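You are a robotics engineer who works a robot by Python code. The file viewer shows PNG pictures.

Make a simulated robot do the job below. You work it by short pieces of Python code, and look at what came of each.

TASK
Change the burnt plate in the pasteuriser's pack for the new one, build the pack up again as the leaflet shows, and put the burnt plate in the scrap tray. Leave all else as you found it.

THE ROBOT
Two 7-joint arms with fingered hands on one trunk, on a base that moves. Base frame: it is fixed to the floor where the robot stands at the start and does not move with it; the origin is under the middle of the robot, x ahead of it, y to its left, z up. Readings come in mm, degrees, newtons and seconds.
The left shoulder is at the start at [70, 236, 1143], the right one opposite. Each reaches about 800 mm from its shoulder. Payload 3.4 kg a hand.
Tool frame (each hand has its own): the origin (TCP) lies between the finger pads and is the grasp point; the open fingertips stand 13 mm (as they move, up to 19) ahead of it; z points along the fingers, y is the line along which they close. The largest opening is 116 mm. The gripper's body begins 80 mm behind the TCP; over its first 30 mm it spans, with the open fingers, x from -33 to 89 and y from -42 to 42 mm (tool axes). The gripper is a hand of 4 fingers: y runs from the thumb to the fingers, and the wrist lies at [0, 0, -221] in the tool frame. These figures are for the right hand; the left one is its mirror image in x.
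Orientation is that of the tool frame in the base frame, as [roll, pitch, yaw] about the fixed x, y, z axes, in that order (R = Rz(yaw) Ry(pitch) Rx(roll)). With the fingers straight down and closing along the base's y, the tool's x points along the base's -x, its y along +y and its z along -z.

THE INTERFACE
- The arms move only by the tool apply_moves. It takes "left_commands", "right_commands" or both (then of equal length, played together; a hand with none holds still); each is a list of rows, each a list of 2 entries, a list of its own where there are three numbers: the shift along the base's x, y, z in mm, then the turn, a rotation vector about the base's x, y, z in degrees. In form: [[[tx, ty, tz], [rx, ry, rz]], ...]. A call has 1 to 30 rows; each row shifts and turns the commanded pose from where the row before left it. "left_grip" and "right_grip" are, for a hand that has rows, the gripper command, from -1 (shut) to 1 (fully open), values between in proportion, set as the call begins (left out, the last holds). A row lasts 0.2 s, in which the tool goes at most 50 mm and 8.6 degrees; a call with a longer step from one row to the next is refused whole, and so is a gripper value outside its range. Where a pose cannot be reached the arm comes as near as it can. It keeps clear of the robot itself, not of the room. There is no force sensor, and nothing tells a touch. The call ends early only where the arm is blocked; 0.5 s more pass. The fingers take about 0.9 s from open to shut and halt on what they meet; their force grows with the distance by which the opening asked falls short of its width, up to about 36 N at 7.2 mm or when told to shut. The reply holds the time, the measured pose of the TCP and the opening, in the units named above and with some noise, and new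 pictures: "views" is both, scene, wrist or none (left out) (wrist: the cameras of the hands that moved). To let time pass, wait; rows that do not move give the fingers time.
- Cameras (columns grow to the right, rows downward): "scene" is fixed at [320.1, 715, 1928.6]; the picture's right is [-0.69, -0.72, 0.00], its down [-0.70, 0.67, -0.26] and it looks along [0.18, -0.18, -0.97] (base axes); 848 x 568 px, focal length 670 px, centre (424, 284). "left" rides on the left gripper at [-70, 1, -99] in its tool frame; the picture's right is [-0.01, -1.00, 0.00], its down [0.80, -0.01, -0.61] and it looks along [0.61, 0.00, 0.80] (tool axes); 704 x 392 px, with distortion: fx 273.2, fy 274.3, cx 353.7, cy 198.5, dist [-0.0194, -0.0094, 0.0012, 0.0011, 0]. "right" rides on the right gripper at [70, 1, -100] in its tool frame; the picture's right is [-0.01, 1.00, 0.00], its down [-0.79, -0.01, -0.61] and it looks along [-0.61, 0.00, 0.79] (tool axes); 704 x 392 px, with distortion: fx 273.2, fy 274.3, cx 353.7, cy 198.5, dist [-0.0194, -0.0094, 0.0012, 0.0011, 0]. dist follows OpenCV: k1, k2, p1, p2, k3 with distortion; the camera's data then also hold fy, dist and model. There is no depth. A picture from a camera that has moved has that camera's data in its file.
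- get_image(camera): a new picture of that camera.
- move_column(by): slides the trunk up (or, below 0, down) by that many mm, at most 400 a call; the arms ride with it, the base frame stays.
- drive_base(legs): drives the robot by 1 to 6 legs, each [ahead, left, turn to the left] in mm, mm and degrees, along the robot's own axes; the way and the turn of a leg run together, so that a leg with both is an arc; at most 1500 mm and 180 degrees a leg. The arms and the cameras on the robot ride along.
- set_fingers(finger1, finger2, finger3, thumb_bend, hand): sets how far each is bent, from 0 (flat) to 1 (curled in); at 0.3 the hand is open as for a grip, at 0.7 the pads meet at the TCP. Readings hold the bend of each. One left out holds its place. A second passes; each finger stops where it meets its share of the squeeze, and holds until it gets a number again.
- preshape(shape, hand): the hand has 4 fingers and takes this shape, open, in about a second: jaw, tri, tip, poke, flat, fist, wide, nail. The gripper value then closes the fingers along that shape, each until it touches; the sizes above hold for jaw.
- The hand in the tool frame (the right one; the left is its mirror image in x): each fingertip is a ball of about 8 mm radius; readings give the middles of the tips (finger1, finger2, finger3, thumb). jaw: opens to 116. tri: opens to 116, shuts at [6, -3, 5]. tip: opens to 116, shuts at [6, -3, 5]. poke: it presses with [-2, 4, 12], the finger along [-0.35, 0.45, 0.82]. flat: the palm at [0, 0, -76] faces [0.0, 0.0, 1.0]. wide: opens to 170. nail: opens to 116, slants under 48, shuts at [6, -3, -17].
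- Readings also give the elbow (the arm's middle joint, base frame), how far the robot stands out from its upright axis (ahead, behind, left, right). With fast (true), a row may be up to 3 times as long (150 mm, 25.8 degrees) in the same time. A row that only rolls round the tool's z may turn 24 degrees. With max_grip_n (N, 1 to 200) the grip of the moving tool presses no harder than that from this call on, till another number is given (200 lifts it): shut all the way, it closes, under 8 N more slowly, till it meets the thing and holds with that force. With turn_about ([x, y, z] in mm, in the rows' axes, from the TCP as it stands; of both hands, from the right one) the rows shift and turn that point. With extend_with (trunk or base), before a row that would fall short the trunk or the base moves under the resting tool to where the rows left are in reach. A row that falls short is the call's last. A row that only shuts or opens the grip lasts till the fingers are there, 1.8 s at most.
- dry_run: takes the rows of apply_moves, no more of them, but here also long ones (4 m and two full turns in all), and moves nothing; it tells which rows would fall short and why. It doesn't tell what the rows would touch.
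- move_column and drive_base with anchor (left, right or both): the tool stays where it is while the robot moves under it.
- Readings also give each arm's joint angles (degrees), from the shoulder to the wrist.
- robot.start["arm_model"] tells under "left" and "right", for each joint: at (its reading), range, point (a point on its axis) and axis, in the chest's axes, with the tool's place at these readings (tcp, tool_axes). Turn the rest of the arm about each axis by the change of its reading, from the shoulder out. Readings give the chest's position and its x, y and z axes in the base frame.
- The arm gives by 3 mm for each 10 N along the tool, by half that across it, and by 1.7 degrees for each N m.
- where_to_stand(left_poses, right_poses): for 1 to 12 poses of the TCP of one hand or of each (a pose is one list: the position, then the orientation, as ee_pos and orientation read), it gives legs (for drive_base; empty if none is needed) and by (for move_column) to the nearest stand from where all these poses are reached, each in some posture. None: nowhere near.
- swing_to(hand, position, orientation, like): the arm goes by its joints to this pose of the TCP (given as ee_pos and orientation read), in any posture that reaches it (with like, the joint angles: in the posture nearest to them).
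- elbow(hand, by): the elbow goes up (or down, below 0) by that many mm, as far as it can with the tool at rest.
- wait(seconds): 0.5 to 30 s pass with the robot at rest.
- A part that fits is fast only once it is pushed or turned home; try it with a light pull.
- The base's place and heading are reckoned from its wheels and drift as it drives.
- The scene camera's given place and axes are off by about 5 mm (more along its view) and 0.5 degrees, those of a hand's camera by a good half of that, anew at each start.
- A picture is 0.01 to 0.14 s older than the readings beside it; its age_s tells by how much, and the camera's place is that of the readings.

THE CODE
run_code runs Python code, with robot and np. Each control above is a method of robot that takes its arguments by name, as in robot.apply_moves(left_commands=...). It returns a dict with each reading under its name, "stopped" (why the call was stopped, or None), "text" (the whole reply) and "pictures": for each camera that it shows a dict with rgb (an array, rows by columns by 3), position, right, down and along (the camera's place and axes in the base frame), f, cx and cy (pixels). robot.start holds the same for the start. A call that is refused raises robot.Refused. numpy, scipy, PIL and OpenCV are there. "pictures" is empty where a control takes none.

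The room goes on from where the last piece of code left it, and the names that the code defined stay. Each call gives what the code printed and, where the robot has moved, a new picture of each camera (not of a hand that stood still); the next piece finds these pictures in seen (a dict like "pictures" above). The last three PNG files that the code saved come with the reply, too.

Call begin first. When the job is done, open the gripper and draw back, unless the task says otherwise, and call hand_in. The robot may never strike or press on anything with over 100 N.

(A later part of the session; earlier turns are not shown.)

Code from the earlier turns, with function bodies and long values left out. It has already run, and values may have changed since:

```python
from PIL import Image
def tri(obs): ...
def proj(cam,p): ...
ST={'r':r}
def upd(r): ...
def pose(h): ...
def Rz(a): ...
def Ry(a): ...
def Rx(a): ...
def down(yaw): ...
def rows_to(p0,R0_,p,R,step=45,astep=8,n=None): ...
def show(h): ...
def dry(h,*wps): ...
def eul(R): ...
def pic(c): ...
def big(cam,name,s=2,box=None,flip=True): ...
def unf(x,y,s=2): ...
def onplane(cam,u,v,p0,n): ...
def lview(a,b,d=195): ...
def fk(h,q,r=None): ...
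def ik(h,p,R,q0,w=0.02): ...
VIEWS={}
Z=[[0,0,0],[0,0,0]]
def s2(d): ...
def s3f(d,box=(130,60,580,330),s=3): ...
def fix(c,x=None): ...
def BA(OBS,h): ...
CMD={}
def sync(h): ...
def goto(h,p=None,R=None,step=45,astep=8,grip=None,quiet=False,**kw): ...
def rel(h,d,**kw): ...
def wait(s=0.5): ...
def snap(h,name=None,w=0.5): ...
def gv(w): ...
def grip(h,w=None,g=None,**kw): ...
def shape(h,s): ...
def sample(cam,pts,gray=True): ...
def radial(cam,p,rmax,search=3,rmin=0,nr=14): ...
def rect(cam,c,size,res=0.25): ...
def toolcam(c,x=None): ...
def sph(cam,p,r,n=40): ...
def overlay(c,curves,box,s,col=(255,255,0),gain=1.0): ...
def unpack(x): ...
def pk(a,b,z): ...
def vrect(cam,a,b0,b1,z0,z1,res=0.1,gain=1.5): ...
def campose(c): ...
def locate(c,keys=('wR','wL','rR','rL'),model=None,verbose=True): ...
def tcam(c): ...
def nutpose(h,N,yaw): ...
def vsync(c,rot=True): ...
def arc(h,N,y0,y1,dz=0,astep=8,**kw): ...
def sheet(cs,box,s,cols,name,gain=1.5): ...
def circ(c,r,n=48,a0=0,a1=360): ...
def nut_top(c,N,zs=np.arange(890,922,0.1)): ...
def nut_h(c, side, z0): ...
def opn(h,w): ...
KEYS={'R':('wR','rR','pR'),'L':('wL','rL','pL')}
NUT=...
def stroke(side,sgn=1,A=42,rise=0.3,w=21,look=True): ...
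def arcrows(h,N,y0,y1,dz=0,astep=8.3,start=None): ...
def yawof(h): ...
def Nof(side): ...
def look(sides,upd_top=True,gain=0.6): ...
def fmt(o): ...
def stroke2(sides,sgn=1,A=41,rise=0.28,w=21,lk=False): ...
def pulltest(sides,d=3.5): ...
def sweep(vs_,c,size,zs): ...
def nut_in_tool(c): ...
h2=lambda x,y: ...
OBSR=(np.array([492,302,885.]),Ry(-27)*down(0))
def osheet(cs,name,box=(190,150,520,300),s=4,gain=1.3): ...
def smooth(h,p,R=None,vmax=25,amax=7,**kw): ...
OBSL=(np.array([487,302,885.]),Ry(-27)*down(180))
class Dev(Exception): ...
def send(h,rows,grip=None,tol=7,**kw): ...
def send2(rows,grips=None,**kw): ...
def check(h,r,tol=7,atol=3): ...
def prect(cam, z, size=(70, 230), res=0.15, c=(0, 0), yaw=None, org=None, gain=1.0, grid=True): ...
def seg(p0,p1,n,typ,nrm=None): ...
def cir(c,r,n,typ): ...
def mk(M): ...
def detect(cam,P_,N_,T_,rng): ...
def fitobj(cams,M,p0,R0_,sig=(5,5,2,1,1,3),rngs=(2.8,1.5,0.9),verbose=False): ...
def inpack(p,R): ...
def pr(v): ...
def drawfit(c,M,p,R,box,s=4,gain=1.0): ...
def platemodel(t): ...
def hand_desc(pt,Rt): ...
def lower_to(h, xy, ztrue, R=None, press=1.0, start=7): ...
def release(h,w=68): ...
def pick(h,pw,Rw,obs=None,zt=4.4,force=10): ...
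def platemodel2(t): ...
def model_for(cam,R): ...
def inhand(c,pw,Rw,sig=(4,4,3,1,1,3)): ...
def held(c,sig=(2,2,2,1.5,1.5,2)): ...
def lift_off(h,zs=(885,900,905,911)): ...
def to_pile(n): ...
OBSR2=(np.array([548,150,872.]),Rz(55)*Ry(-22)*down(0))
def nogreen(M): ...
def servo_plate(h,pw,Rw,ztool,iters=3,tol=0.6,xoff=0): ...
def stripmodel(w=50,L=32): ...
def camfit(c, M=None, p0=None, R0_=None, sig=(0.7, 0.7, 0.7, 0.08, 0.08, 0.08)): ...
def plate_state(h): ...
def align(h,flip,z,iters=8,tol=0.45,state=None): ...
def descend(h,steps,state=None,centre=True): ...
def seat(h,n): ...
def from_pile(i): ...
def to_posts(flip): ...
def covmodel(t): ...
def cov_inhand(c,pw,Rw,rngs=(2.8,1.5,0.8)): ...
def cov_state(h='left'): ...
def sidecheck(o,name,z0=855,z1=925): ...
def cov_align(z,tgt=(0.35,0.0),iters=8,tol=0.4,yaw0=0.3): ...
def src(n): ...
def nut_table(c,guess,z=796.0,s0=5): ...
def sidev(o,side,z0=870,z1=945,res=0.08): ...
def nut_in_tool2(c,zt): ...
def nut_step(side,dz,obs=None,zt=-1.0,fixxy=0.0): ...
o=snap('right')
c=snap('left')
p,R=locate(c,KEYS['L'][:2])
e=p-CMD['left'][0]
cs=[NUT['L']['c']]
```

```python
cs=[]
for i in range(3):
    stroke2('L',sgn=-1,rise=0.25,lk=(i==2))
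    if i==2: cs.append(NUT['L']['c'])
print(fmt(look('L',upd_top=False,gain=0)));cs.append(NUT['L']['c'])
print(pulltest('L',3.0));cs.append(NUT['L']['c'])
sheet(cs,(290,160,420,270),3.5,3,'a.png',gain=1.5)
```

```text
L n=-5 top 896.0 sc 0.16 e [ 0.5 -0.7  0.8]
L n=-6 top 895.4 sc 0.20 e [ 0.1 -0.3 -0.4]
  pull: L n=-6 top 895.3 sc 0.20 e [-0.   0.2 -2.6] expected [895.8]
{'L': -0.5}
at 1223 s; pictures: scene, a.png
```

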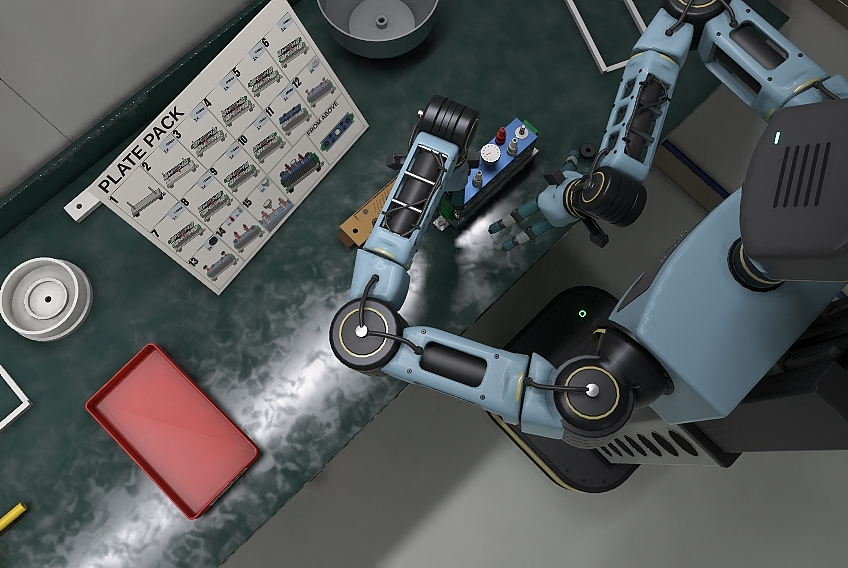

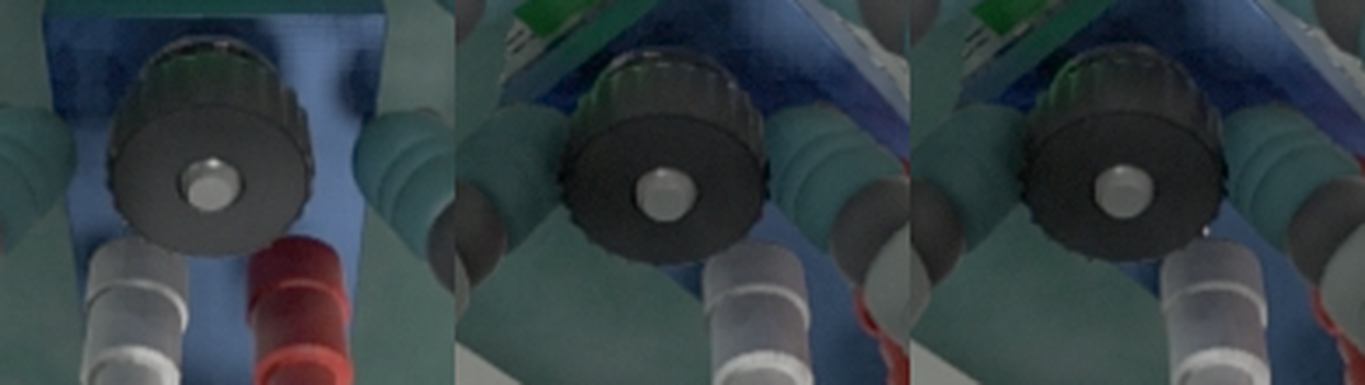

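```python
NUT['L']['top']=895.6
send('left',[Z,Z,Z]+arcrows('left',Nof('L'),yawof('left'),90),gv(41))
rel('left',[0,0,50],step=15,quiet=True)
show('left');show('right')
r=dry('right',([440,302,950],down(0)),([480,120,950],down(0)),([511,102,900],down(90)),([511,102,820],down(90)))
```

```text
left pos [597.9, 402.2, 944.3] ori [-179.9, -0.4, -90.2] w 40.7 J [81.4, 34.9, -75.8, 106.7, 85.6, -100.4, -110.2] t 1227.0 stopped None
right pos [491.7, 298.0, 887.9] ori [-179.6, 27.1, -179.9] w 170.0 J [85.1, 16.4, -98.7, 132.6, 55.6, -98.6, 26.6] t 1227.0 stopped None
every row is in reach
right fingertips at the last pose, as now bent (base frame): [[416.0, 85.0, 836.0], [417.0, 123.0, 835.0], [606.0, 123.0, 835.0], [606.0, 86.0, 835.0]]
at 1227 s; pictures: scene, left
```

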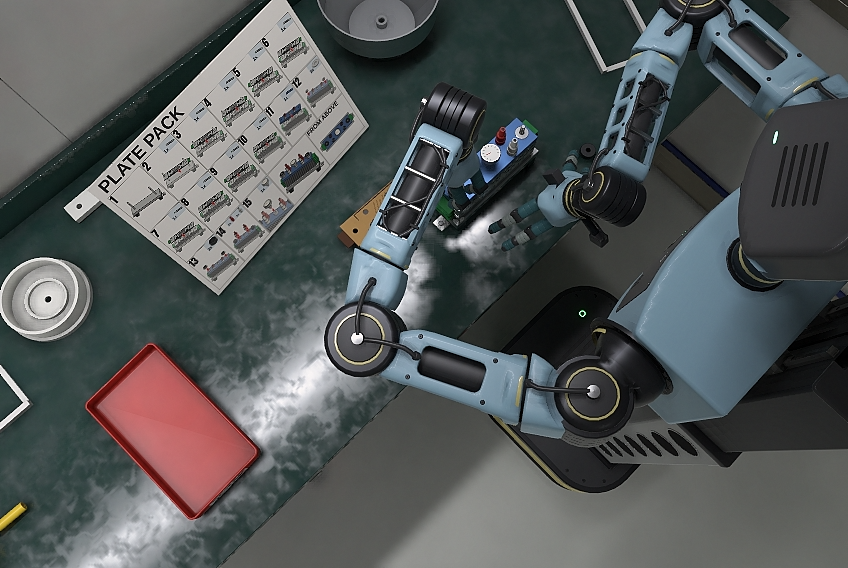

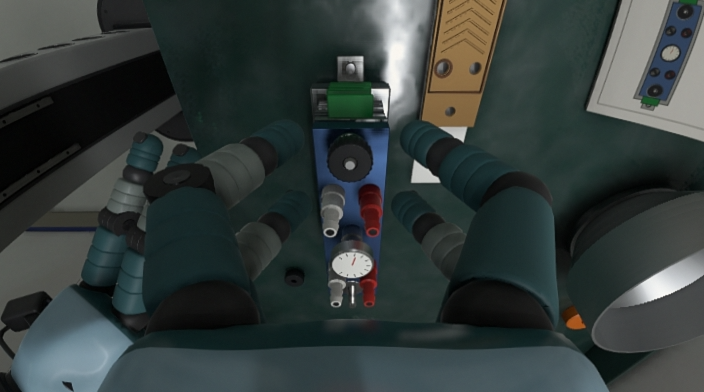

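```python
o=snap('right','Lnut_half_obs')
smooth('right',[440,302,950],down(0),vmax=30)
shape('right','jaw')
send('right',[Z],gv(46),max_grip_n=200)
smooth('right',[480,120,950],down(0),vmax=35)
smooth('right',[511,102,900],down(90),vmax=30)
show('right')
smooth('right',[511,102,820],vmax=25)
c=snap('right')
for z in (795,796,797): print(nut_table(c,(511,121),z))
print(campose(c)[0])
sheet([c],(230,60,480,300),4,1,'a.png',gain=1.8)
```

```text
right pos [510.3, 100.4, 898.4] ori [180.0, 0.1, -89.7] w 45.6 J [72.7, 65.7, -77.5, 134.3, 82.5, -92.4, -111.9] t 1238.9 stopped None
(array([512.1, 119.7, 795. ]), np.float64(0.24))
(array([511.4, 119.6, 796. ]), np.float64(0.22))
(array([511.5, 118.8, 797. ]), np.float64(0.22))
[513.   99.3 820.3]
at 1242 s; pictures: scene, right, a.png
```

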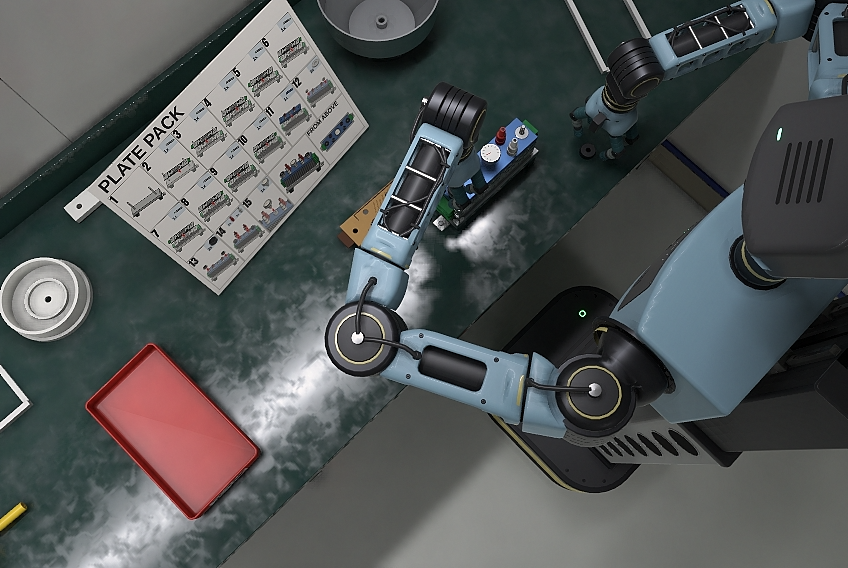

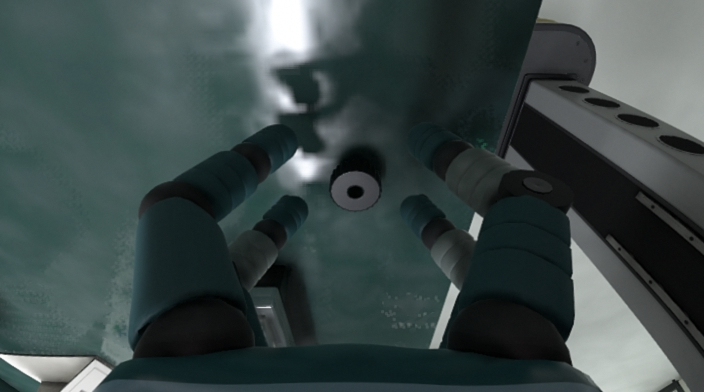

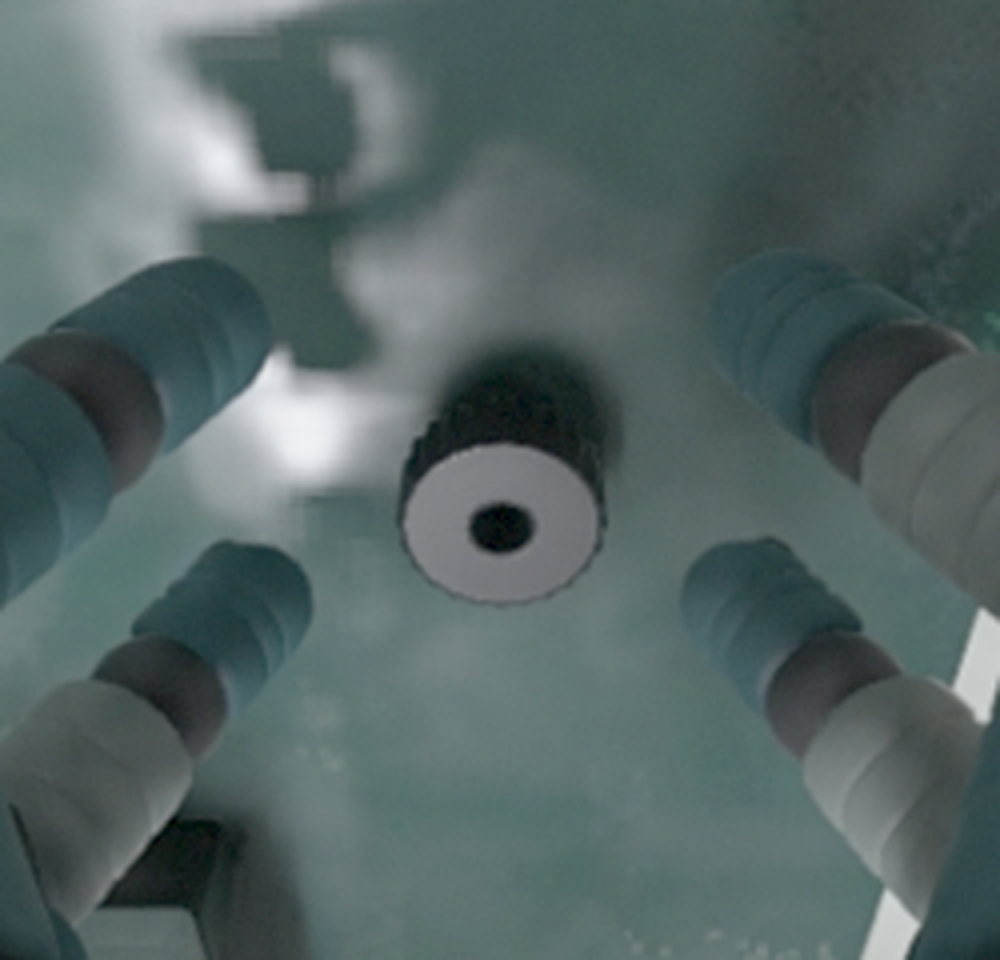

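```python
c=lower_to('right',[511.5,100.8],795.2,press=0.0,start=6)
p,R=campose(c);zt=p[2]-796.0
print(nut_in_tool(c),nut_in_tool2(c,zt),nut_in_tool2(c,-1.0),ST['r']['right_fingertips'])
print('ref',nut_in_tool2(VIEWS['nutR0'],-1.5))
sheet([c],(230,100,480,300),4,1,'a.png',gain=1.8)
```

```text
above: true [511.  98. 802.] err [-0.5 -2.8  0.8]
down: true [512.6 101.  795. ] cmd [511.5 100.8 795.2]
(array([-21.8,   1.2,   0.8]), np.float64(0.22)) (array([-21.1,   1.2,  -1. ]), np.float64(0.58)) (array([-21.1,   1.2,  -1. ]), np.float64(0.58)) [[18.9, 31.5, 4.8], [-19.1, 30.5, 3.8], [-18.5, -31.2, 4.7], [17.5, -30.7, 5.3]]
ref (array([-19.4,  -0.1,  -1.5]), np.float64(0.59))
at 1245 s; pictures: scene, right, a.png
```

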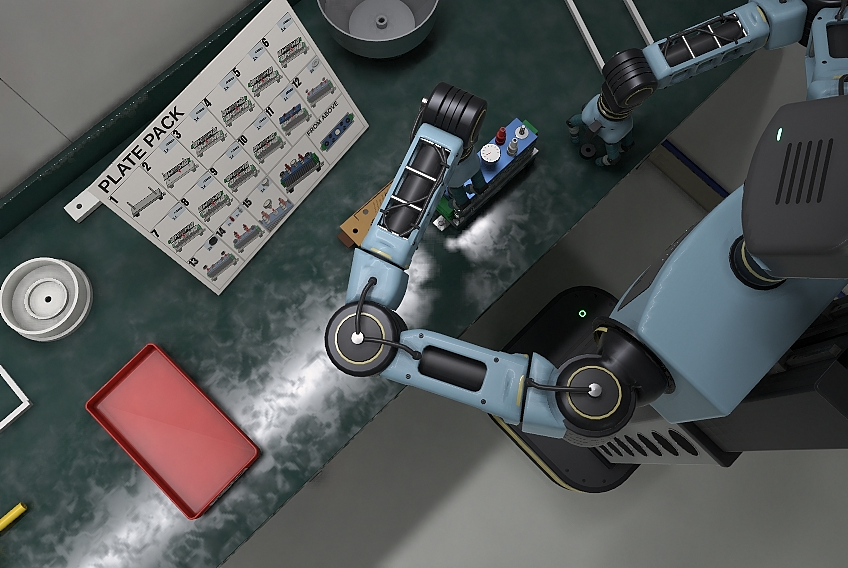

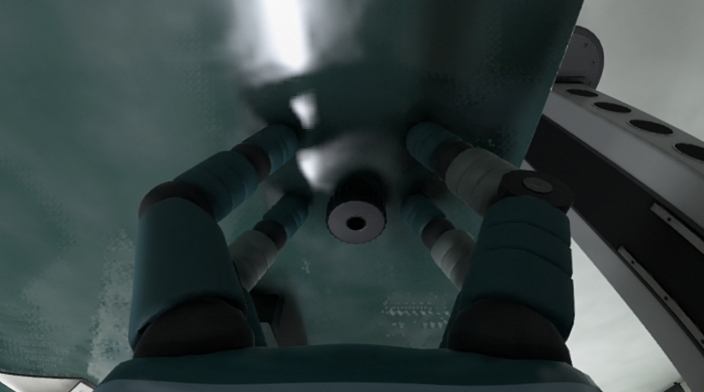

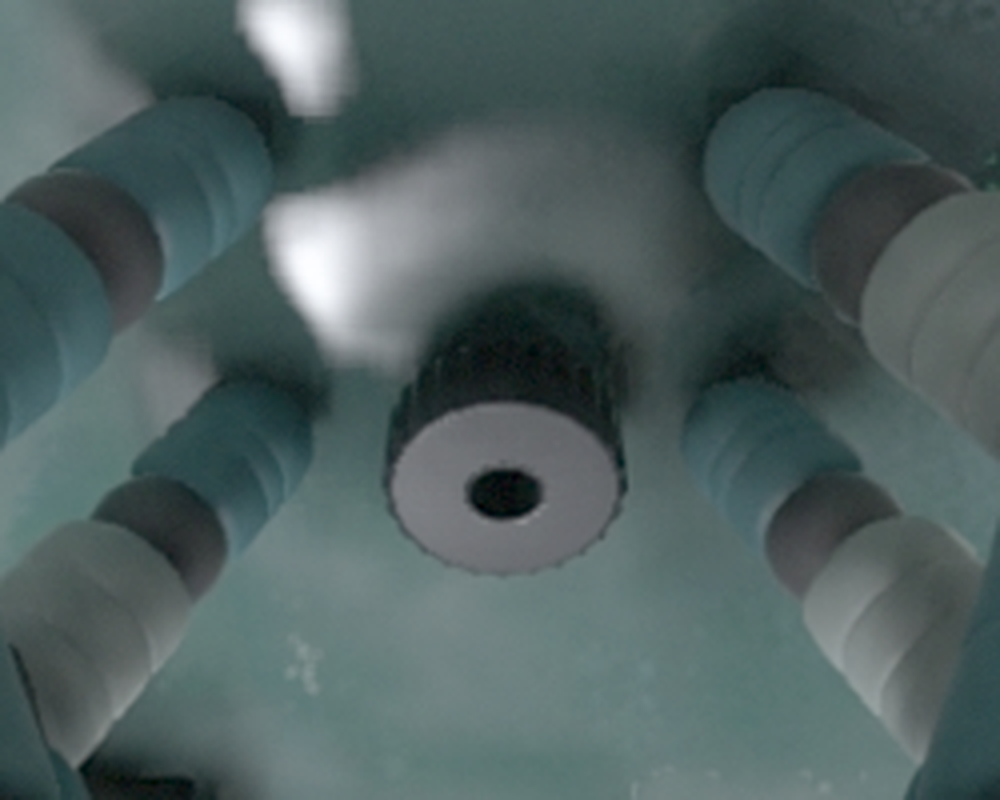

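```python
for i in range(4):
    p,R=campose(c);nt,sc=nut_in_tool2(c,p[2]-796.0);d=R.apply([nt[0]+19.0,nt[1],0]);d[2]=0;print(p,nt,sc,d)
    if np.abs(d).max()<0.5: break
    rel('right',0.8*d,step=2,quiet=True);c=snap('right')
send('right',[Z],gv(36),max_grip_n=200);grip('right',21);wait(0.5)
c1=snap('right');print(nut_in_tool2(c1,-1.0),campose(c1)[0],ST['r']['right_fingertips'])
rel('right',[0,0,10],step=3,quiet=True)
c2=snap('right');print(nut_in_tool2(c2,-1.0),nut_in_tool(c2),ST['r']['right_fingertips'])
sheet([c1,c2],(280,150,430,260),4,2,'a.png',gain=1.8)
```

```text
[512.6 101.  795. ] [-21.1   1.2  -1. ] 0.58 [-1.3  2.1  0. ]
[512.2 101.3 793.8] [-18.9   0.8  -2.2] 0.58 [-0.7 -0.2  0. ]
[512.4 101.4 793.6] [-18.8   0.9  -2.4] 0.58 [-0.9 -0.3  0. ]
[510.7 101.8 792.8] [-18.1  -0.8  -3.2] 0.58 [ 0.8 -0.9  0. ]
right w 20.3 tips [[19.5, 4.6, -1.9], [-19.2, 19.6, 4.3], [-19.6, -19.4, 4.3], [19.4, -9.1, 0.0]] bend [0.73, 0.62, 0.63, 0.66] pos [508.7, 101.7, 793.8]
(array([-20.1,  -0.4,  -1. ]), np.float64(0.58)) [509.4 100.3 794.7] [[19.5, 17.6, 3.8], [-18.9, 20.8, 6.0], [-19.3, -20.7, 5.3], [18.9, -18.3, 5.1]]
(array([-20.6,  -0.2,  -1. ]), np.float64(0.58)) (array([-18.4,   0. ,  -3.3]), np.float64(0.22)) [[19.5, 17.6, 3.8], [-19.2, 19.4, 5.0], [-19.1, -19.3, 4.3], [18.9, -18.3, 5.1]]
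at 1254 s; pictures: scene, right, a.png
```

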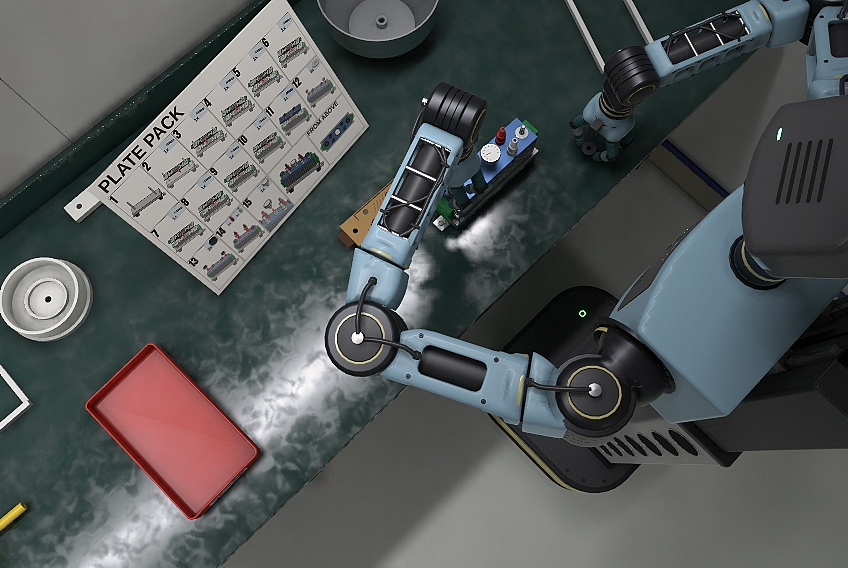

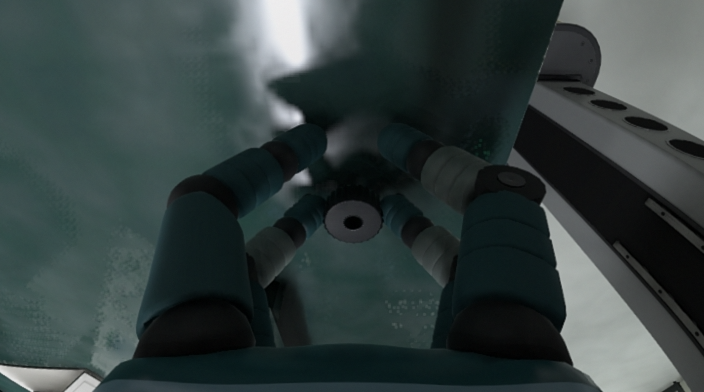

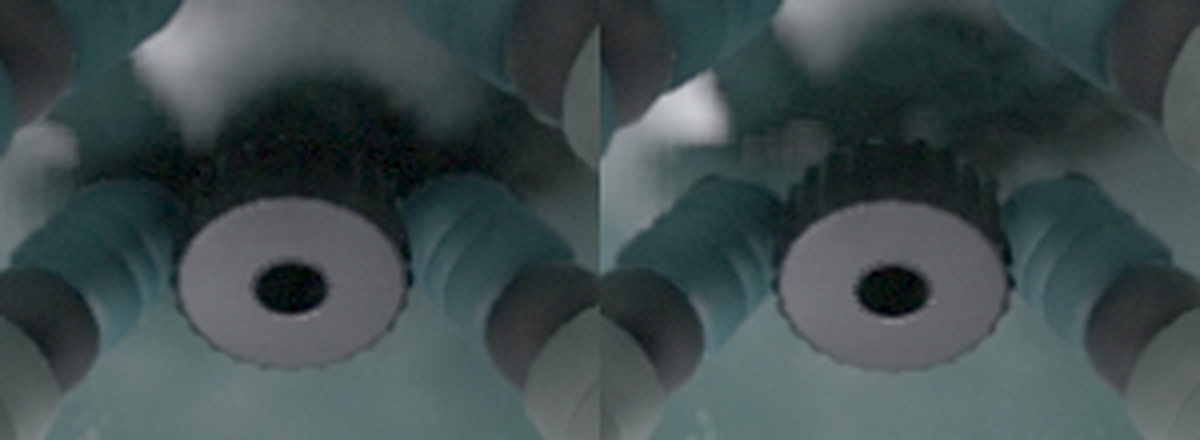

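```python
print(OBSL,OBSR,OBSR2)
smooth('right',[511,102,860],vmax=20)
r=dry('left',([560,430,960],down(90)),([440,400,950],down(180)),([440,302,950],down(180)),OBSL)
```

```text
(array([487., 302., 885.]), Rotation.from_matrix(array([[ 0.9, -0. ,  0.5],
                            [-0. , -1. ,  0. ],
                            [ 0.5, -0. , -0.9]]))) (array([492., 302., 885.]), Rotation.from_matrix(array([[-0.9,  0. ,  0.5],
                            [ 0. ,  1. ,  0. ],
                            [-0.5,  0. , -0.9]]))) (array([548., 150., 872.]), Rotation.from_matrix(array([[-0.5, -0.8,  0.2],
                            [-0.8,  0.6,  0.3],
                            [-0.4, -0. , -0.9]])))
every row is in reach
left fingertips at the last pose, as now bent (base frame): [[472.0, 275.0, 871.0], [506.0, 276.0, 888.0], [506.0, 332.0, 888.0], [472.0, 332.0, 871.0]]
at 1256 s; pictures: scene, right
```

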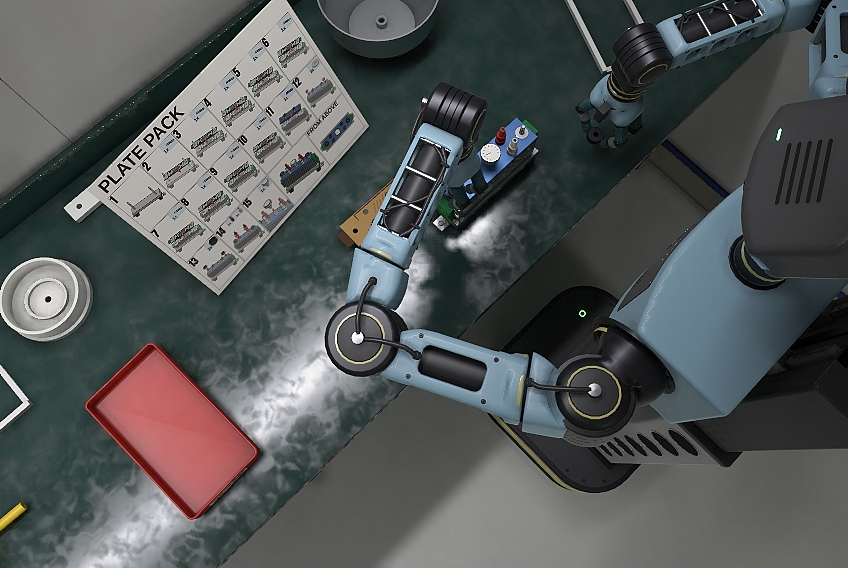

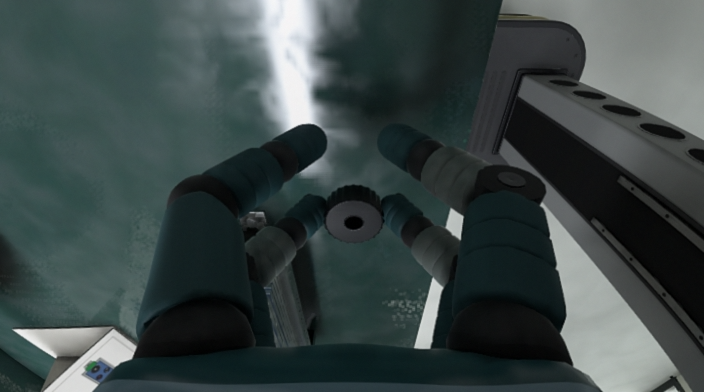

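```python
P=NUT['R']['P'];print(P)
smooth('right',[560,130,945],vmax=30)
smooth('right',[P[0],P[1]-18.9,945],vmax=25)
smooth('left',[560,430,960],down(90),vmax=25)
smooth('left',[440,400,950],down(180),vmax=30)
shape('left','wide')
smooth('left',[440,302,950],down(180),vmax=30)
smooth('left',[487,300,895],OBSL[1],vmax=25)
smooth('right',[P[0],P[1]-18.9,918.5],vmax=8)
c=snap('right');o=snap('left')
p,R=locate(c,('wL','rL','wR','rR'));nt,sc=nut_in_tool2(c,-2.6);print(nt,sc,'nut top world',p+R.apply(nt))
sheet([c],(260,150,450,290),6,1,'a.png',gain=1.5)
Image.fromarray(sidev(o,'R',870,930,0.06)).save('b.png')
```

```text
[599.8 222.7]
loc ['wR', 'rR'] corr [ 0.6  0.2 -0.4] tcp [601.3 203.5 916. ] cmd [599.8 203.8 918.5] read [600.6 203.4 917.5] rot err [0.06, 0.08, 0.2] res 0.6
[-19.4  -0.1  -2.6] 0.54 nut top world [601.3 222.9 918.6]
at 1274 s; pictures: scene, right, left, a.png, b.png
```

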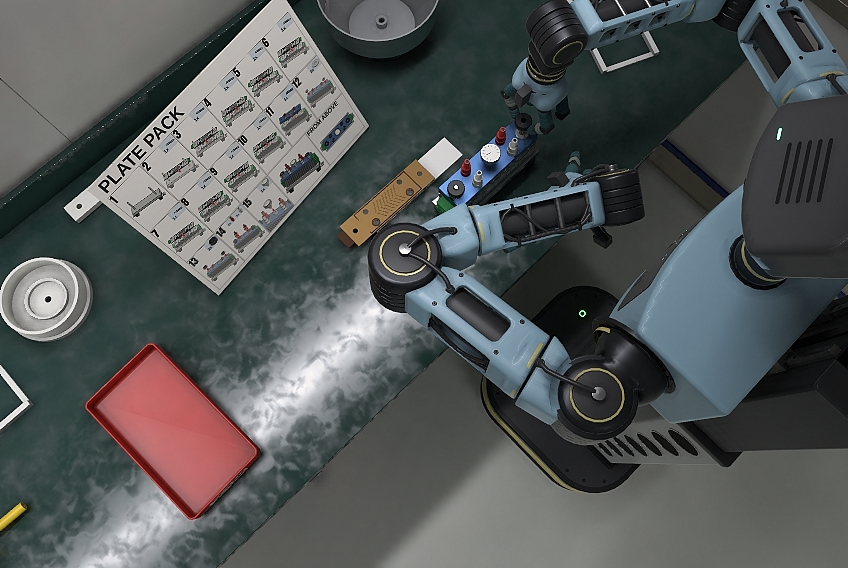

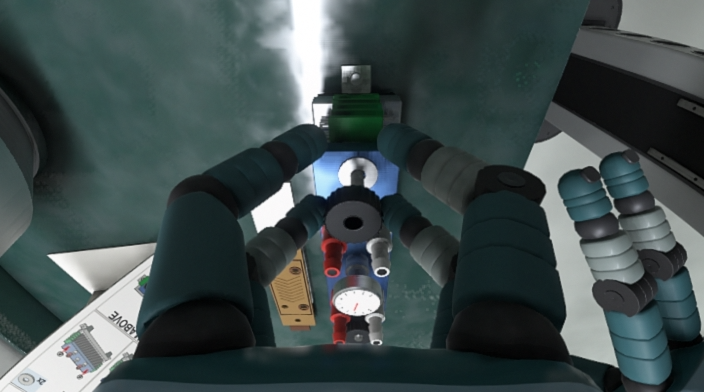

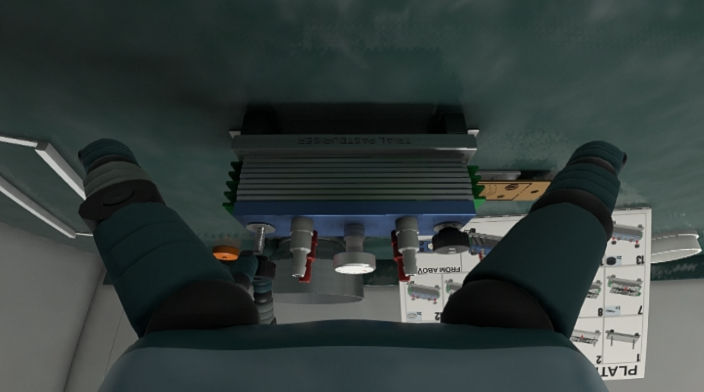

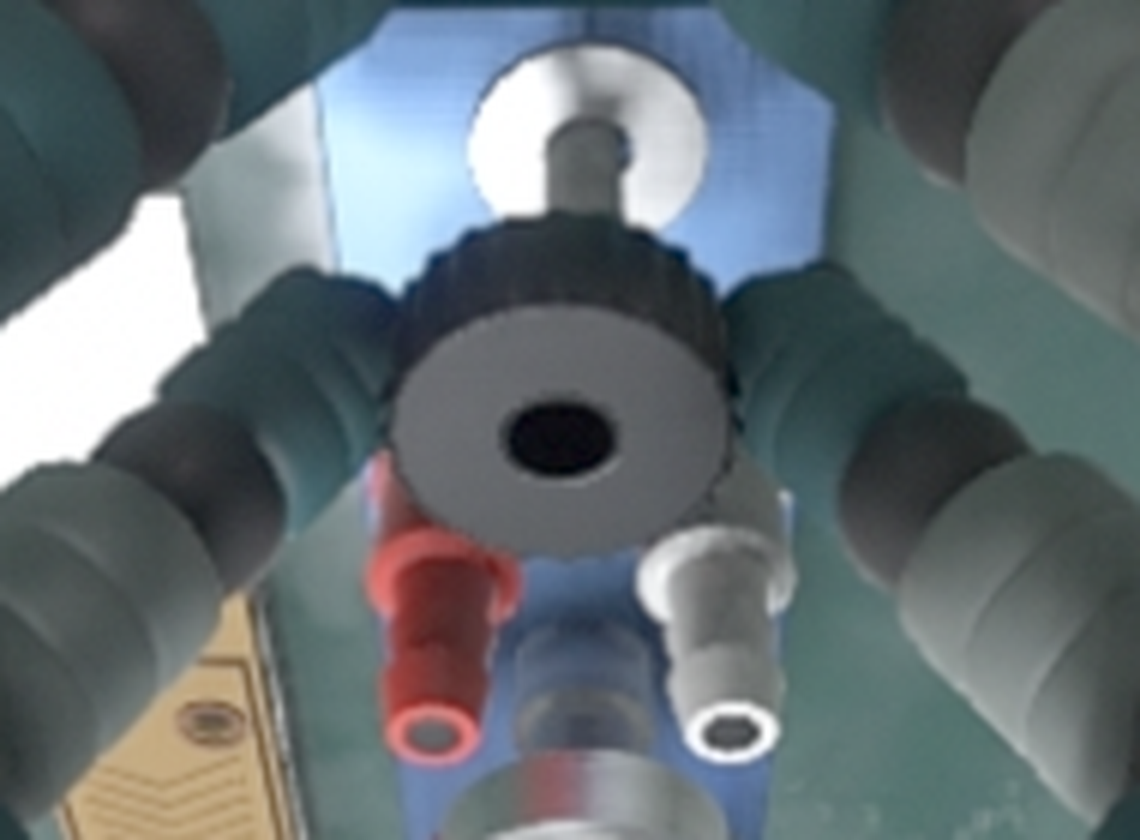

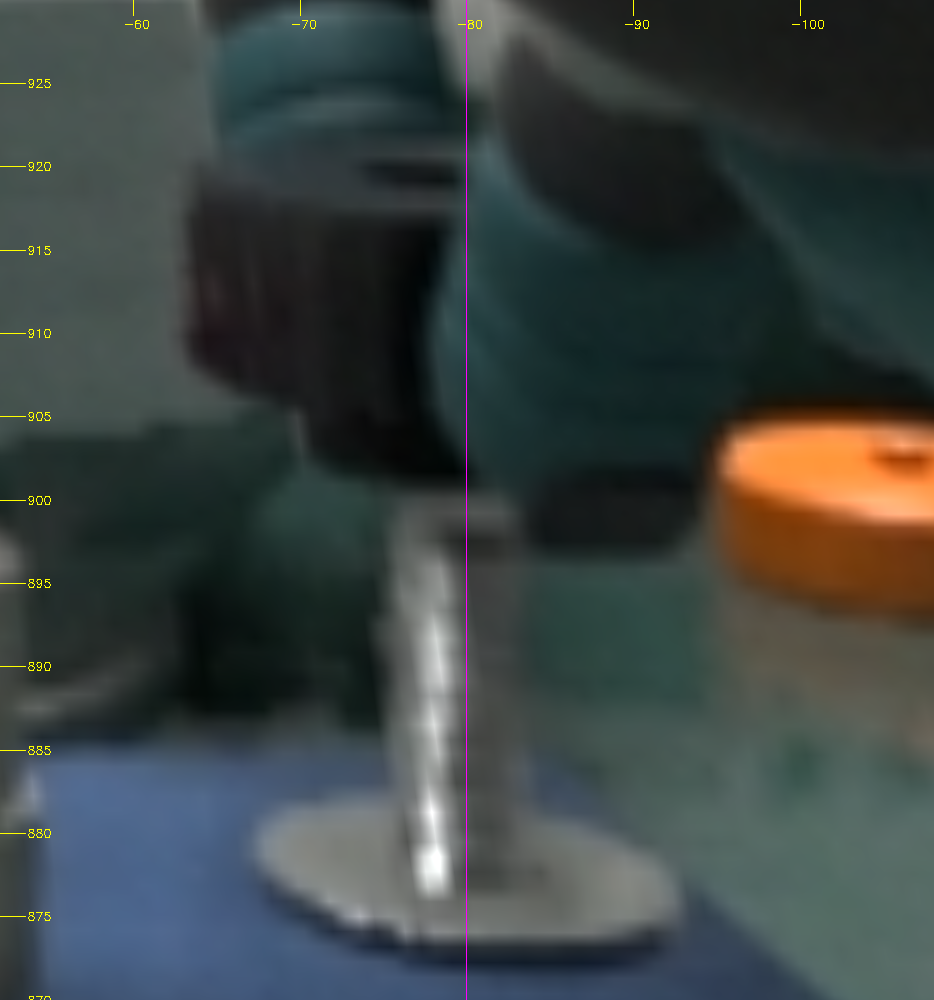

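```python
for i in range(4):
    w=p+R.apply(nt);d=np.r_[P+[0,0.3]-w[:2],0];print('nut',w,'d',d)
    if np.abs(d).max()<0.3: break
    rel('right',0.75*d,step=1,quiet=True)
    c=snap('right');p,R=locate(c,('wR','rR'),verbose=False);nt,sc=nut_in_tool2(c,-2.6)
print(p+R.apply(nt))
o=snap('left')
sheet([c],(260,150,450,290),6,1,'a.png',gain=1.5)
Image.fromarray(sidev(o,'R',870,930,0.06)).save('b.png')
```

```text
nut [601.3 222.9 918.6] d [-1.5  0.1  0. ]
nut [600.2 223.1 918. ] d [-0.4 -0.1  0. ]
nut [598.8 223.3 917.5] d [ 1.  -0.3  0. ]
nut [599.9 222.4 918.3] d [-0.1  0.6  0. ]
[599.9 222.4 918.2]
at 1278 s; pictures: scene, a.png, b.png
```

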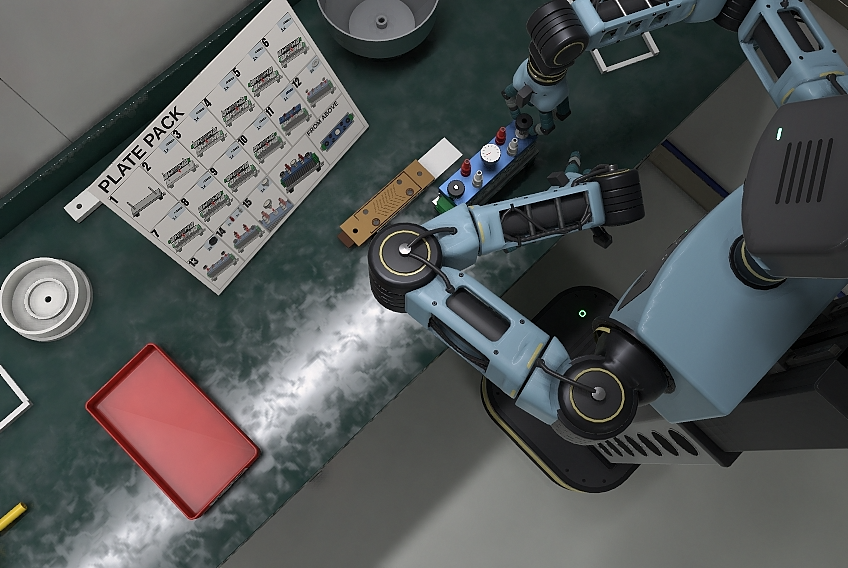

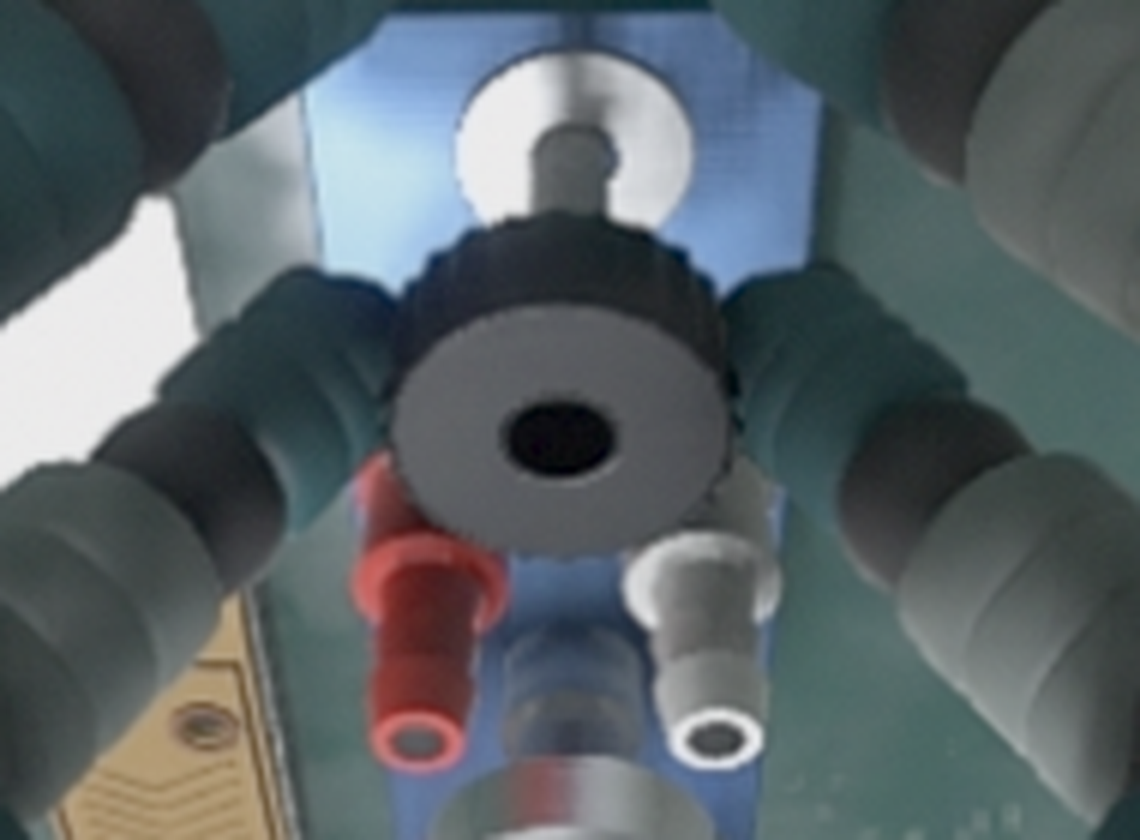

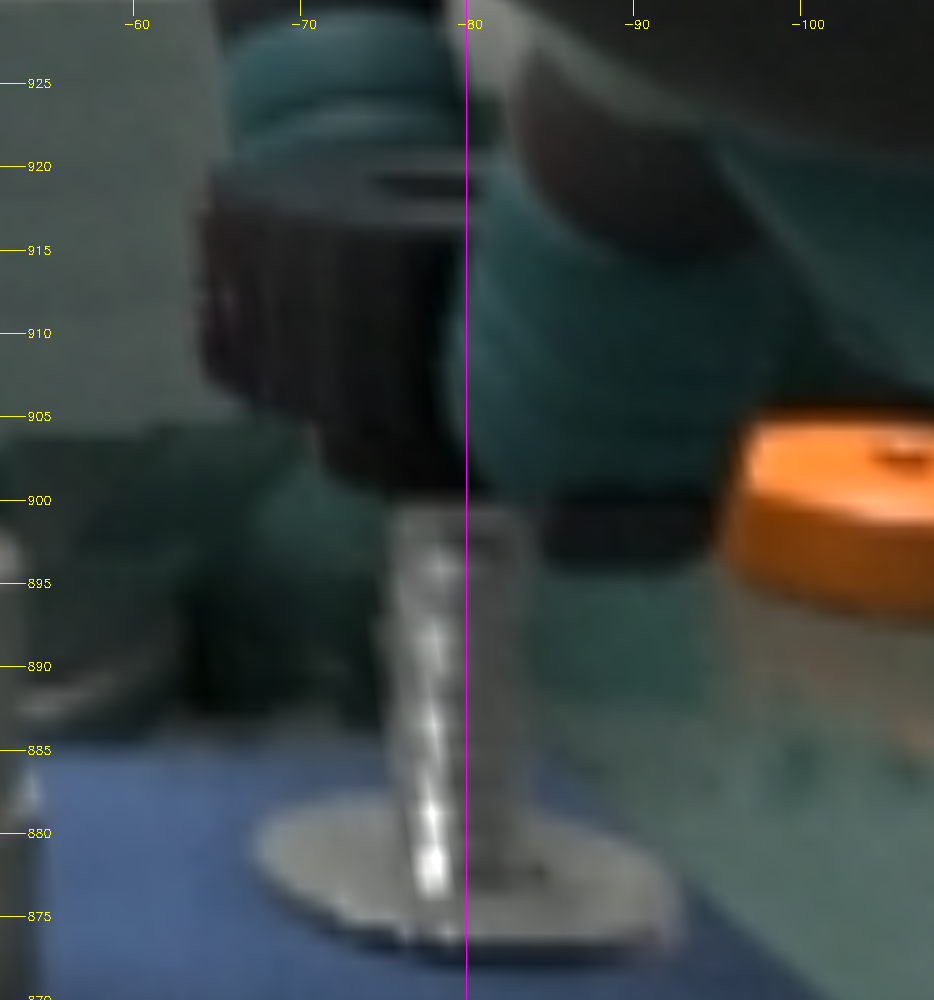

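```python
rel('right',[-0.3,0.6,0],step=1,quiet=True)
cs=[]
for dz in (1.5,2,2,2):
    c,w,p,nt=nut_step('R',dz,zt=-2.6);cs.append(c)
    if p[2]-CMD['right'][0][2]>-0.5 or abs(nt[0]+19.4)>0.9: print('stop');break
o=snap('left')
sheet(cs,(290,160,420,270),2.7,4,'a.png',gain=1.5)
Image.fromarray(sidev(o,'R',870,930,0.06)).save('b.png')
```

```text
cmd [598.7 204.6 917. ] true [599.4 204.  914. ] in tool [-19.4  -0.1  -2.6] 0.54 nut top [599.4 223.3 916.6] off [-0.4  0.6]
cmd [598.7 204.6 915. ] true [599.1 203.6 912.1] in tool [-19.2  -0.1  -2.6] 0.48 nut top [599.2 222.9 914.7] off [-0.6  0.2]
cmd [598.7 204.6 913. ] true [598.9 204.2 909.7] in tool [-19.2  -0.1  -2.6] 0.39 nut top [598.9 223.5 912.3] off [-0.9  0.8]
cmd [598.7 204.6 911. ] true [599.  203.2 908.9] in tool [-19.4  -0.2  -2.6] 0.43 nut top [599.1 222.6 911.5] off [-0.7 -0.1]
at 1285 s; pictures: scene, right, a.png, b.png
```

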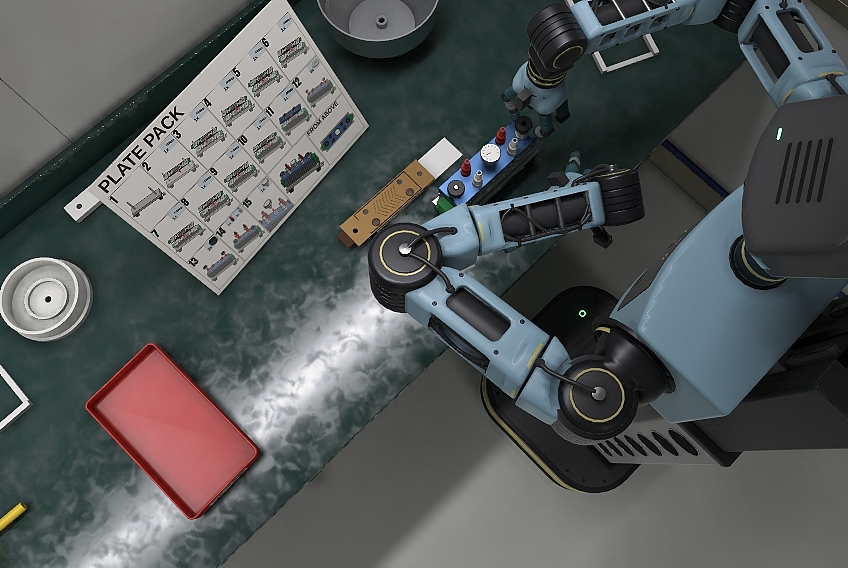

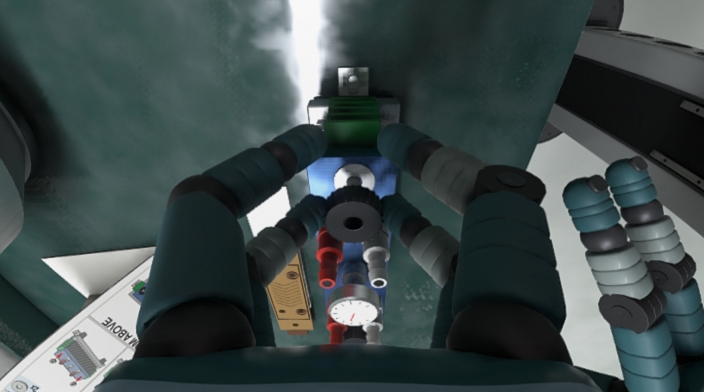

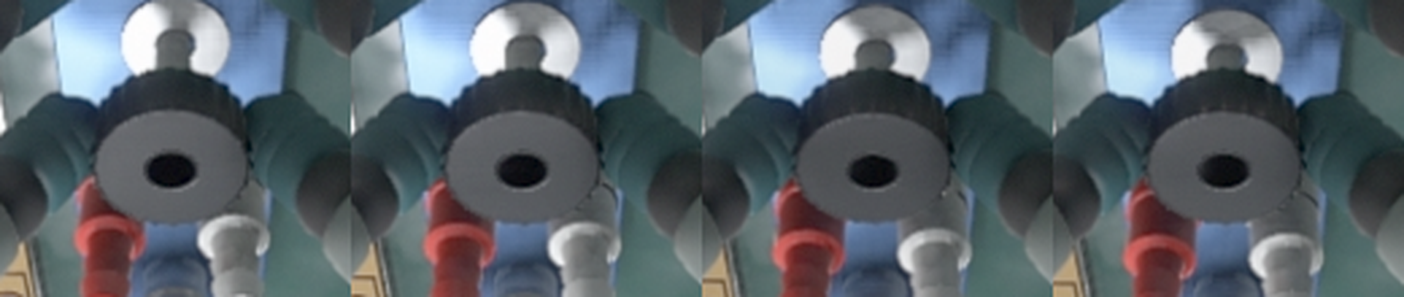

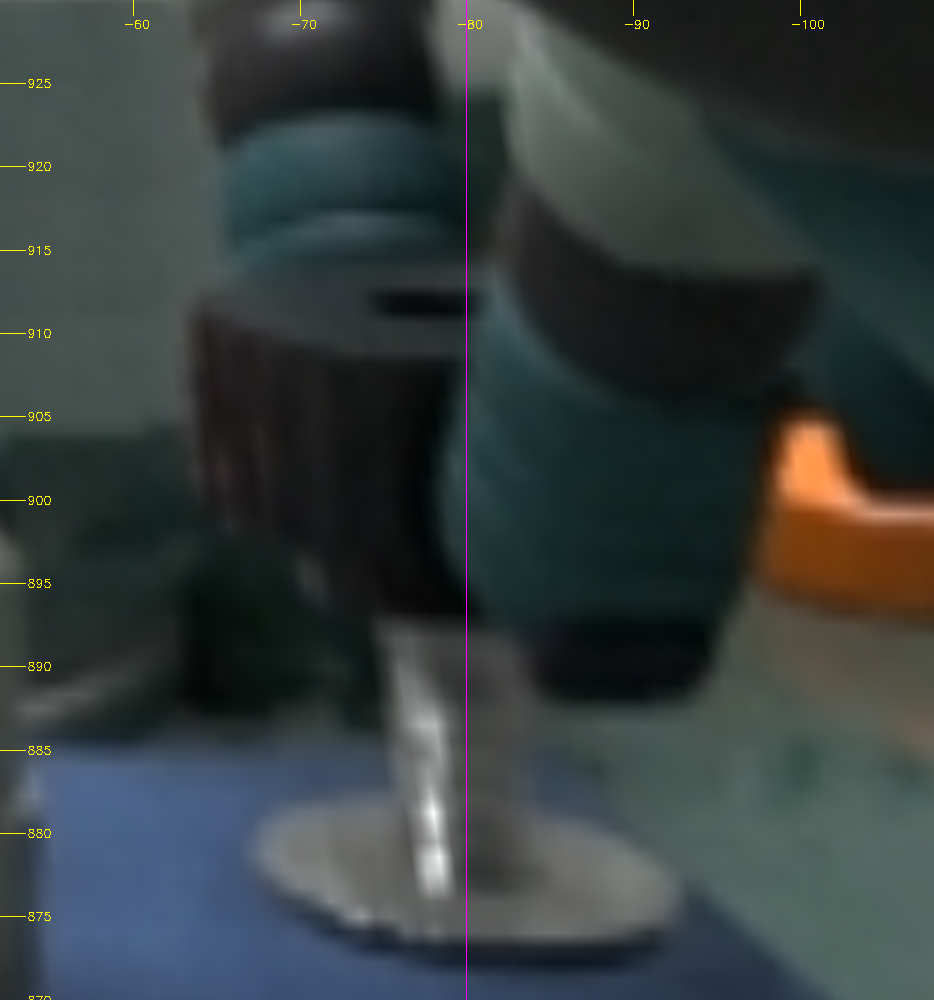

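```python
rel('right',[0.4,0,0],step=1,quiet=True)
cs=[]
for dz in (3,3,3,3,1.5):
    c,w,p,nt=nut_step('R',dz,zt=-2.6);cs.append(c)
    if p[2]-CMD['right'][0][2]>-0.7 or abs(nt[0]+19.4)>2.2: print('stop');break
o=snap('left');print(nut_h(c,'R',897.5))
sheet(cs,(290,160,420,270),2.2,5,'a.png',gain=1.5)
Image.fromarray(sidev(o,'R',870,930,0.06)).save('b.png')
```

```text
cmd [599.1 204.6 908. ] true [599.5 203.9 906. ] in tool [-19.4  -0.2  -2.6] 0.37 nut top [599.6 223.3 908.6] off [-0.2  0.6]
cmd [599.1 204.6 905. ] true [599.6 203.1 902.8] in tool [-19.1  -0.2  -2.6] 0.33 nut top [599.7 222.2 905.4] off [-0.1 -0.5]
cmd [599.1 204.6 902. ] true [599.7 203.3 899.5] in tool [-18.4   0.1  -2.6] 0.2 nut top [599.5 221.6 902.1] off [-0.3 -1.1]
cmd [599.1 204.6 899. ] true [599.6 203.  896.8] in tool [-18.6   0.3  -2.6] 0.29 nut top [599.2 221.6 899.5] off [-0.6 -1.1]
cmd [599.1 204.6 897.5] true [599.4 202.5 896. ] in tool [-19.4   0.1  -2.6] 0.28 nut top [599.2 221.9 898.6] off [-0.6 -0.8]
(897.8, 0.23)
at 1291 s; pictures: scene, right, a.png, b.png
```

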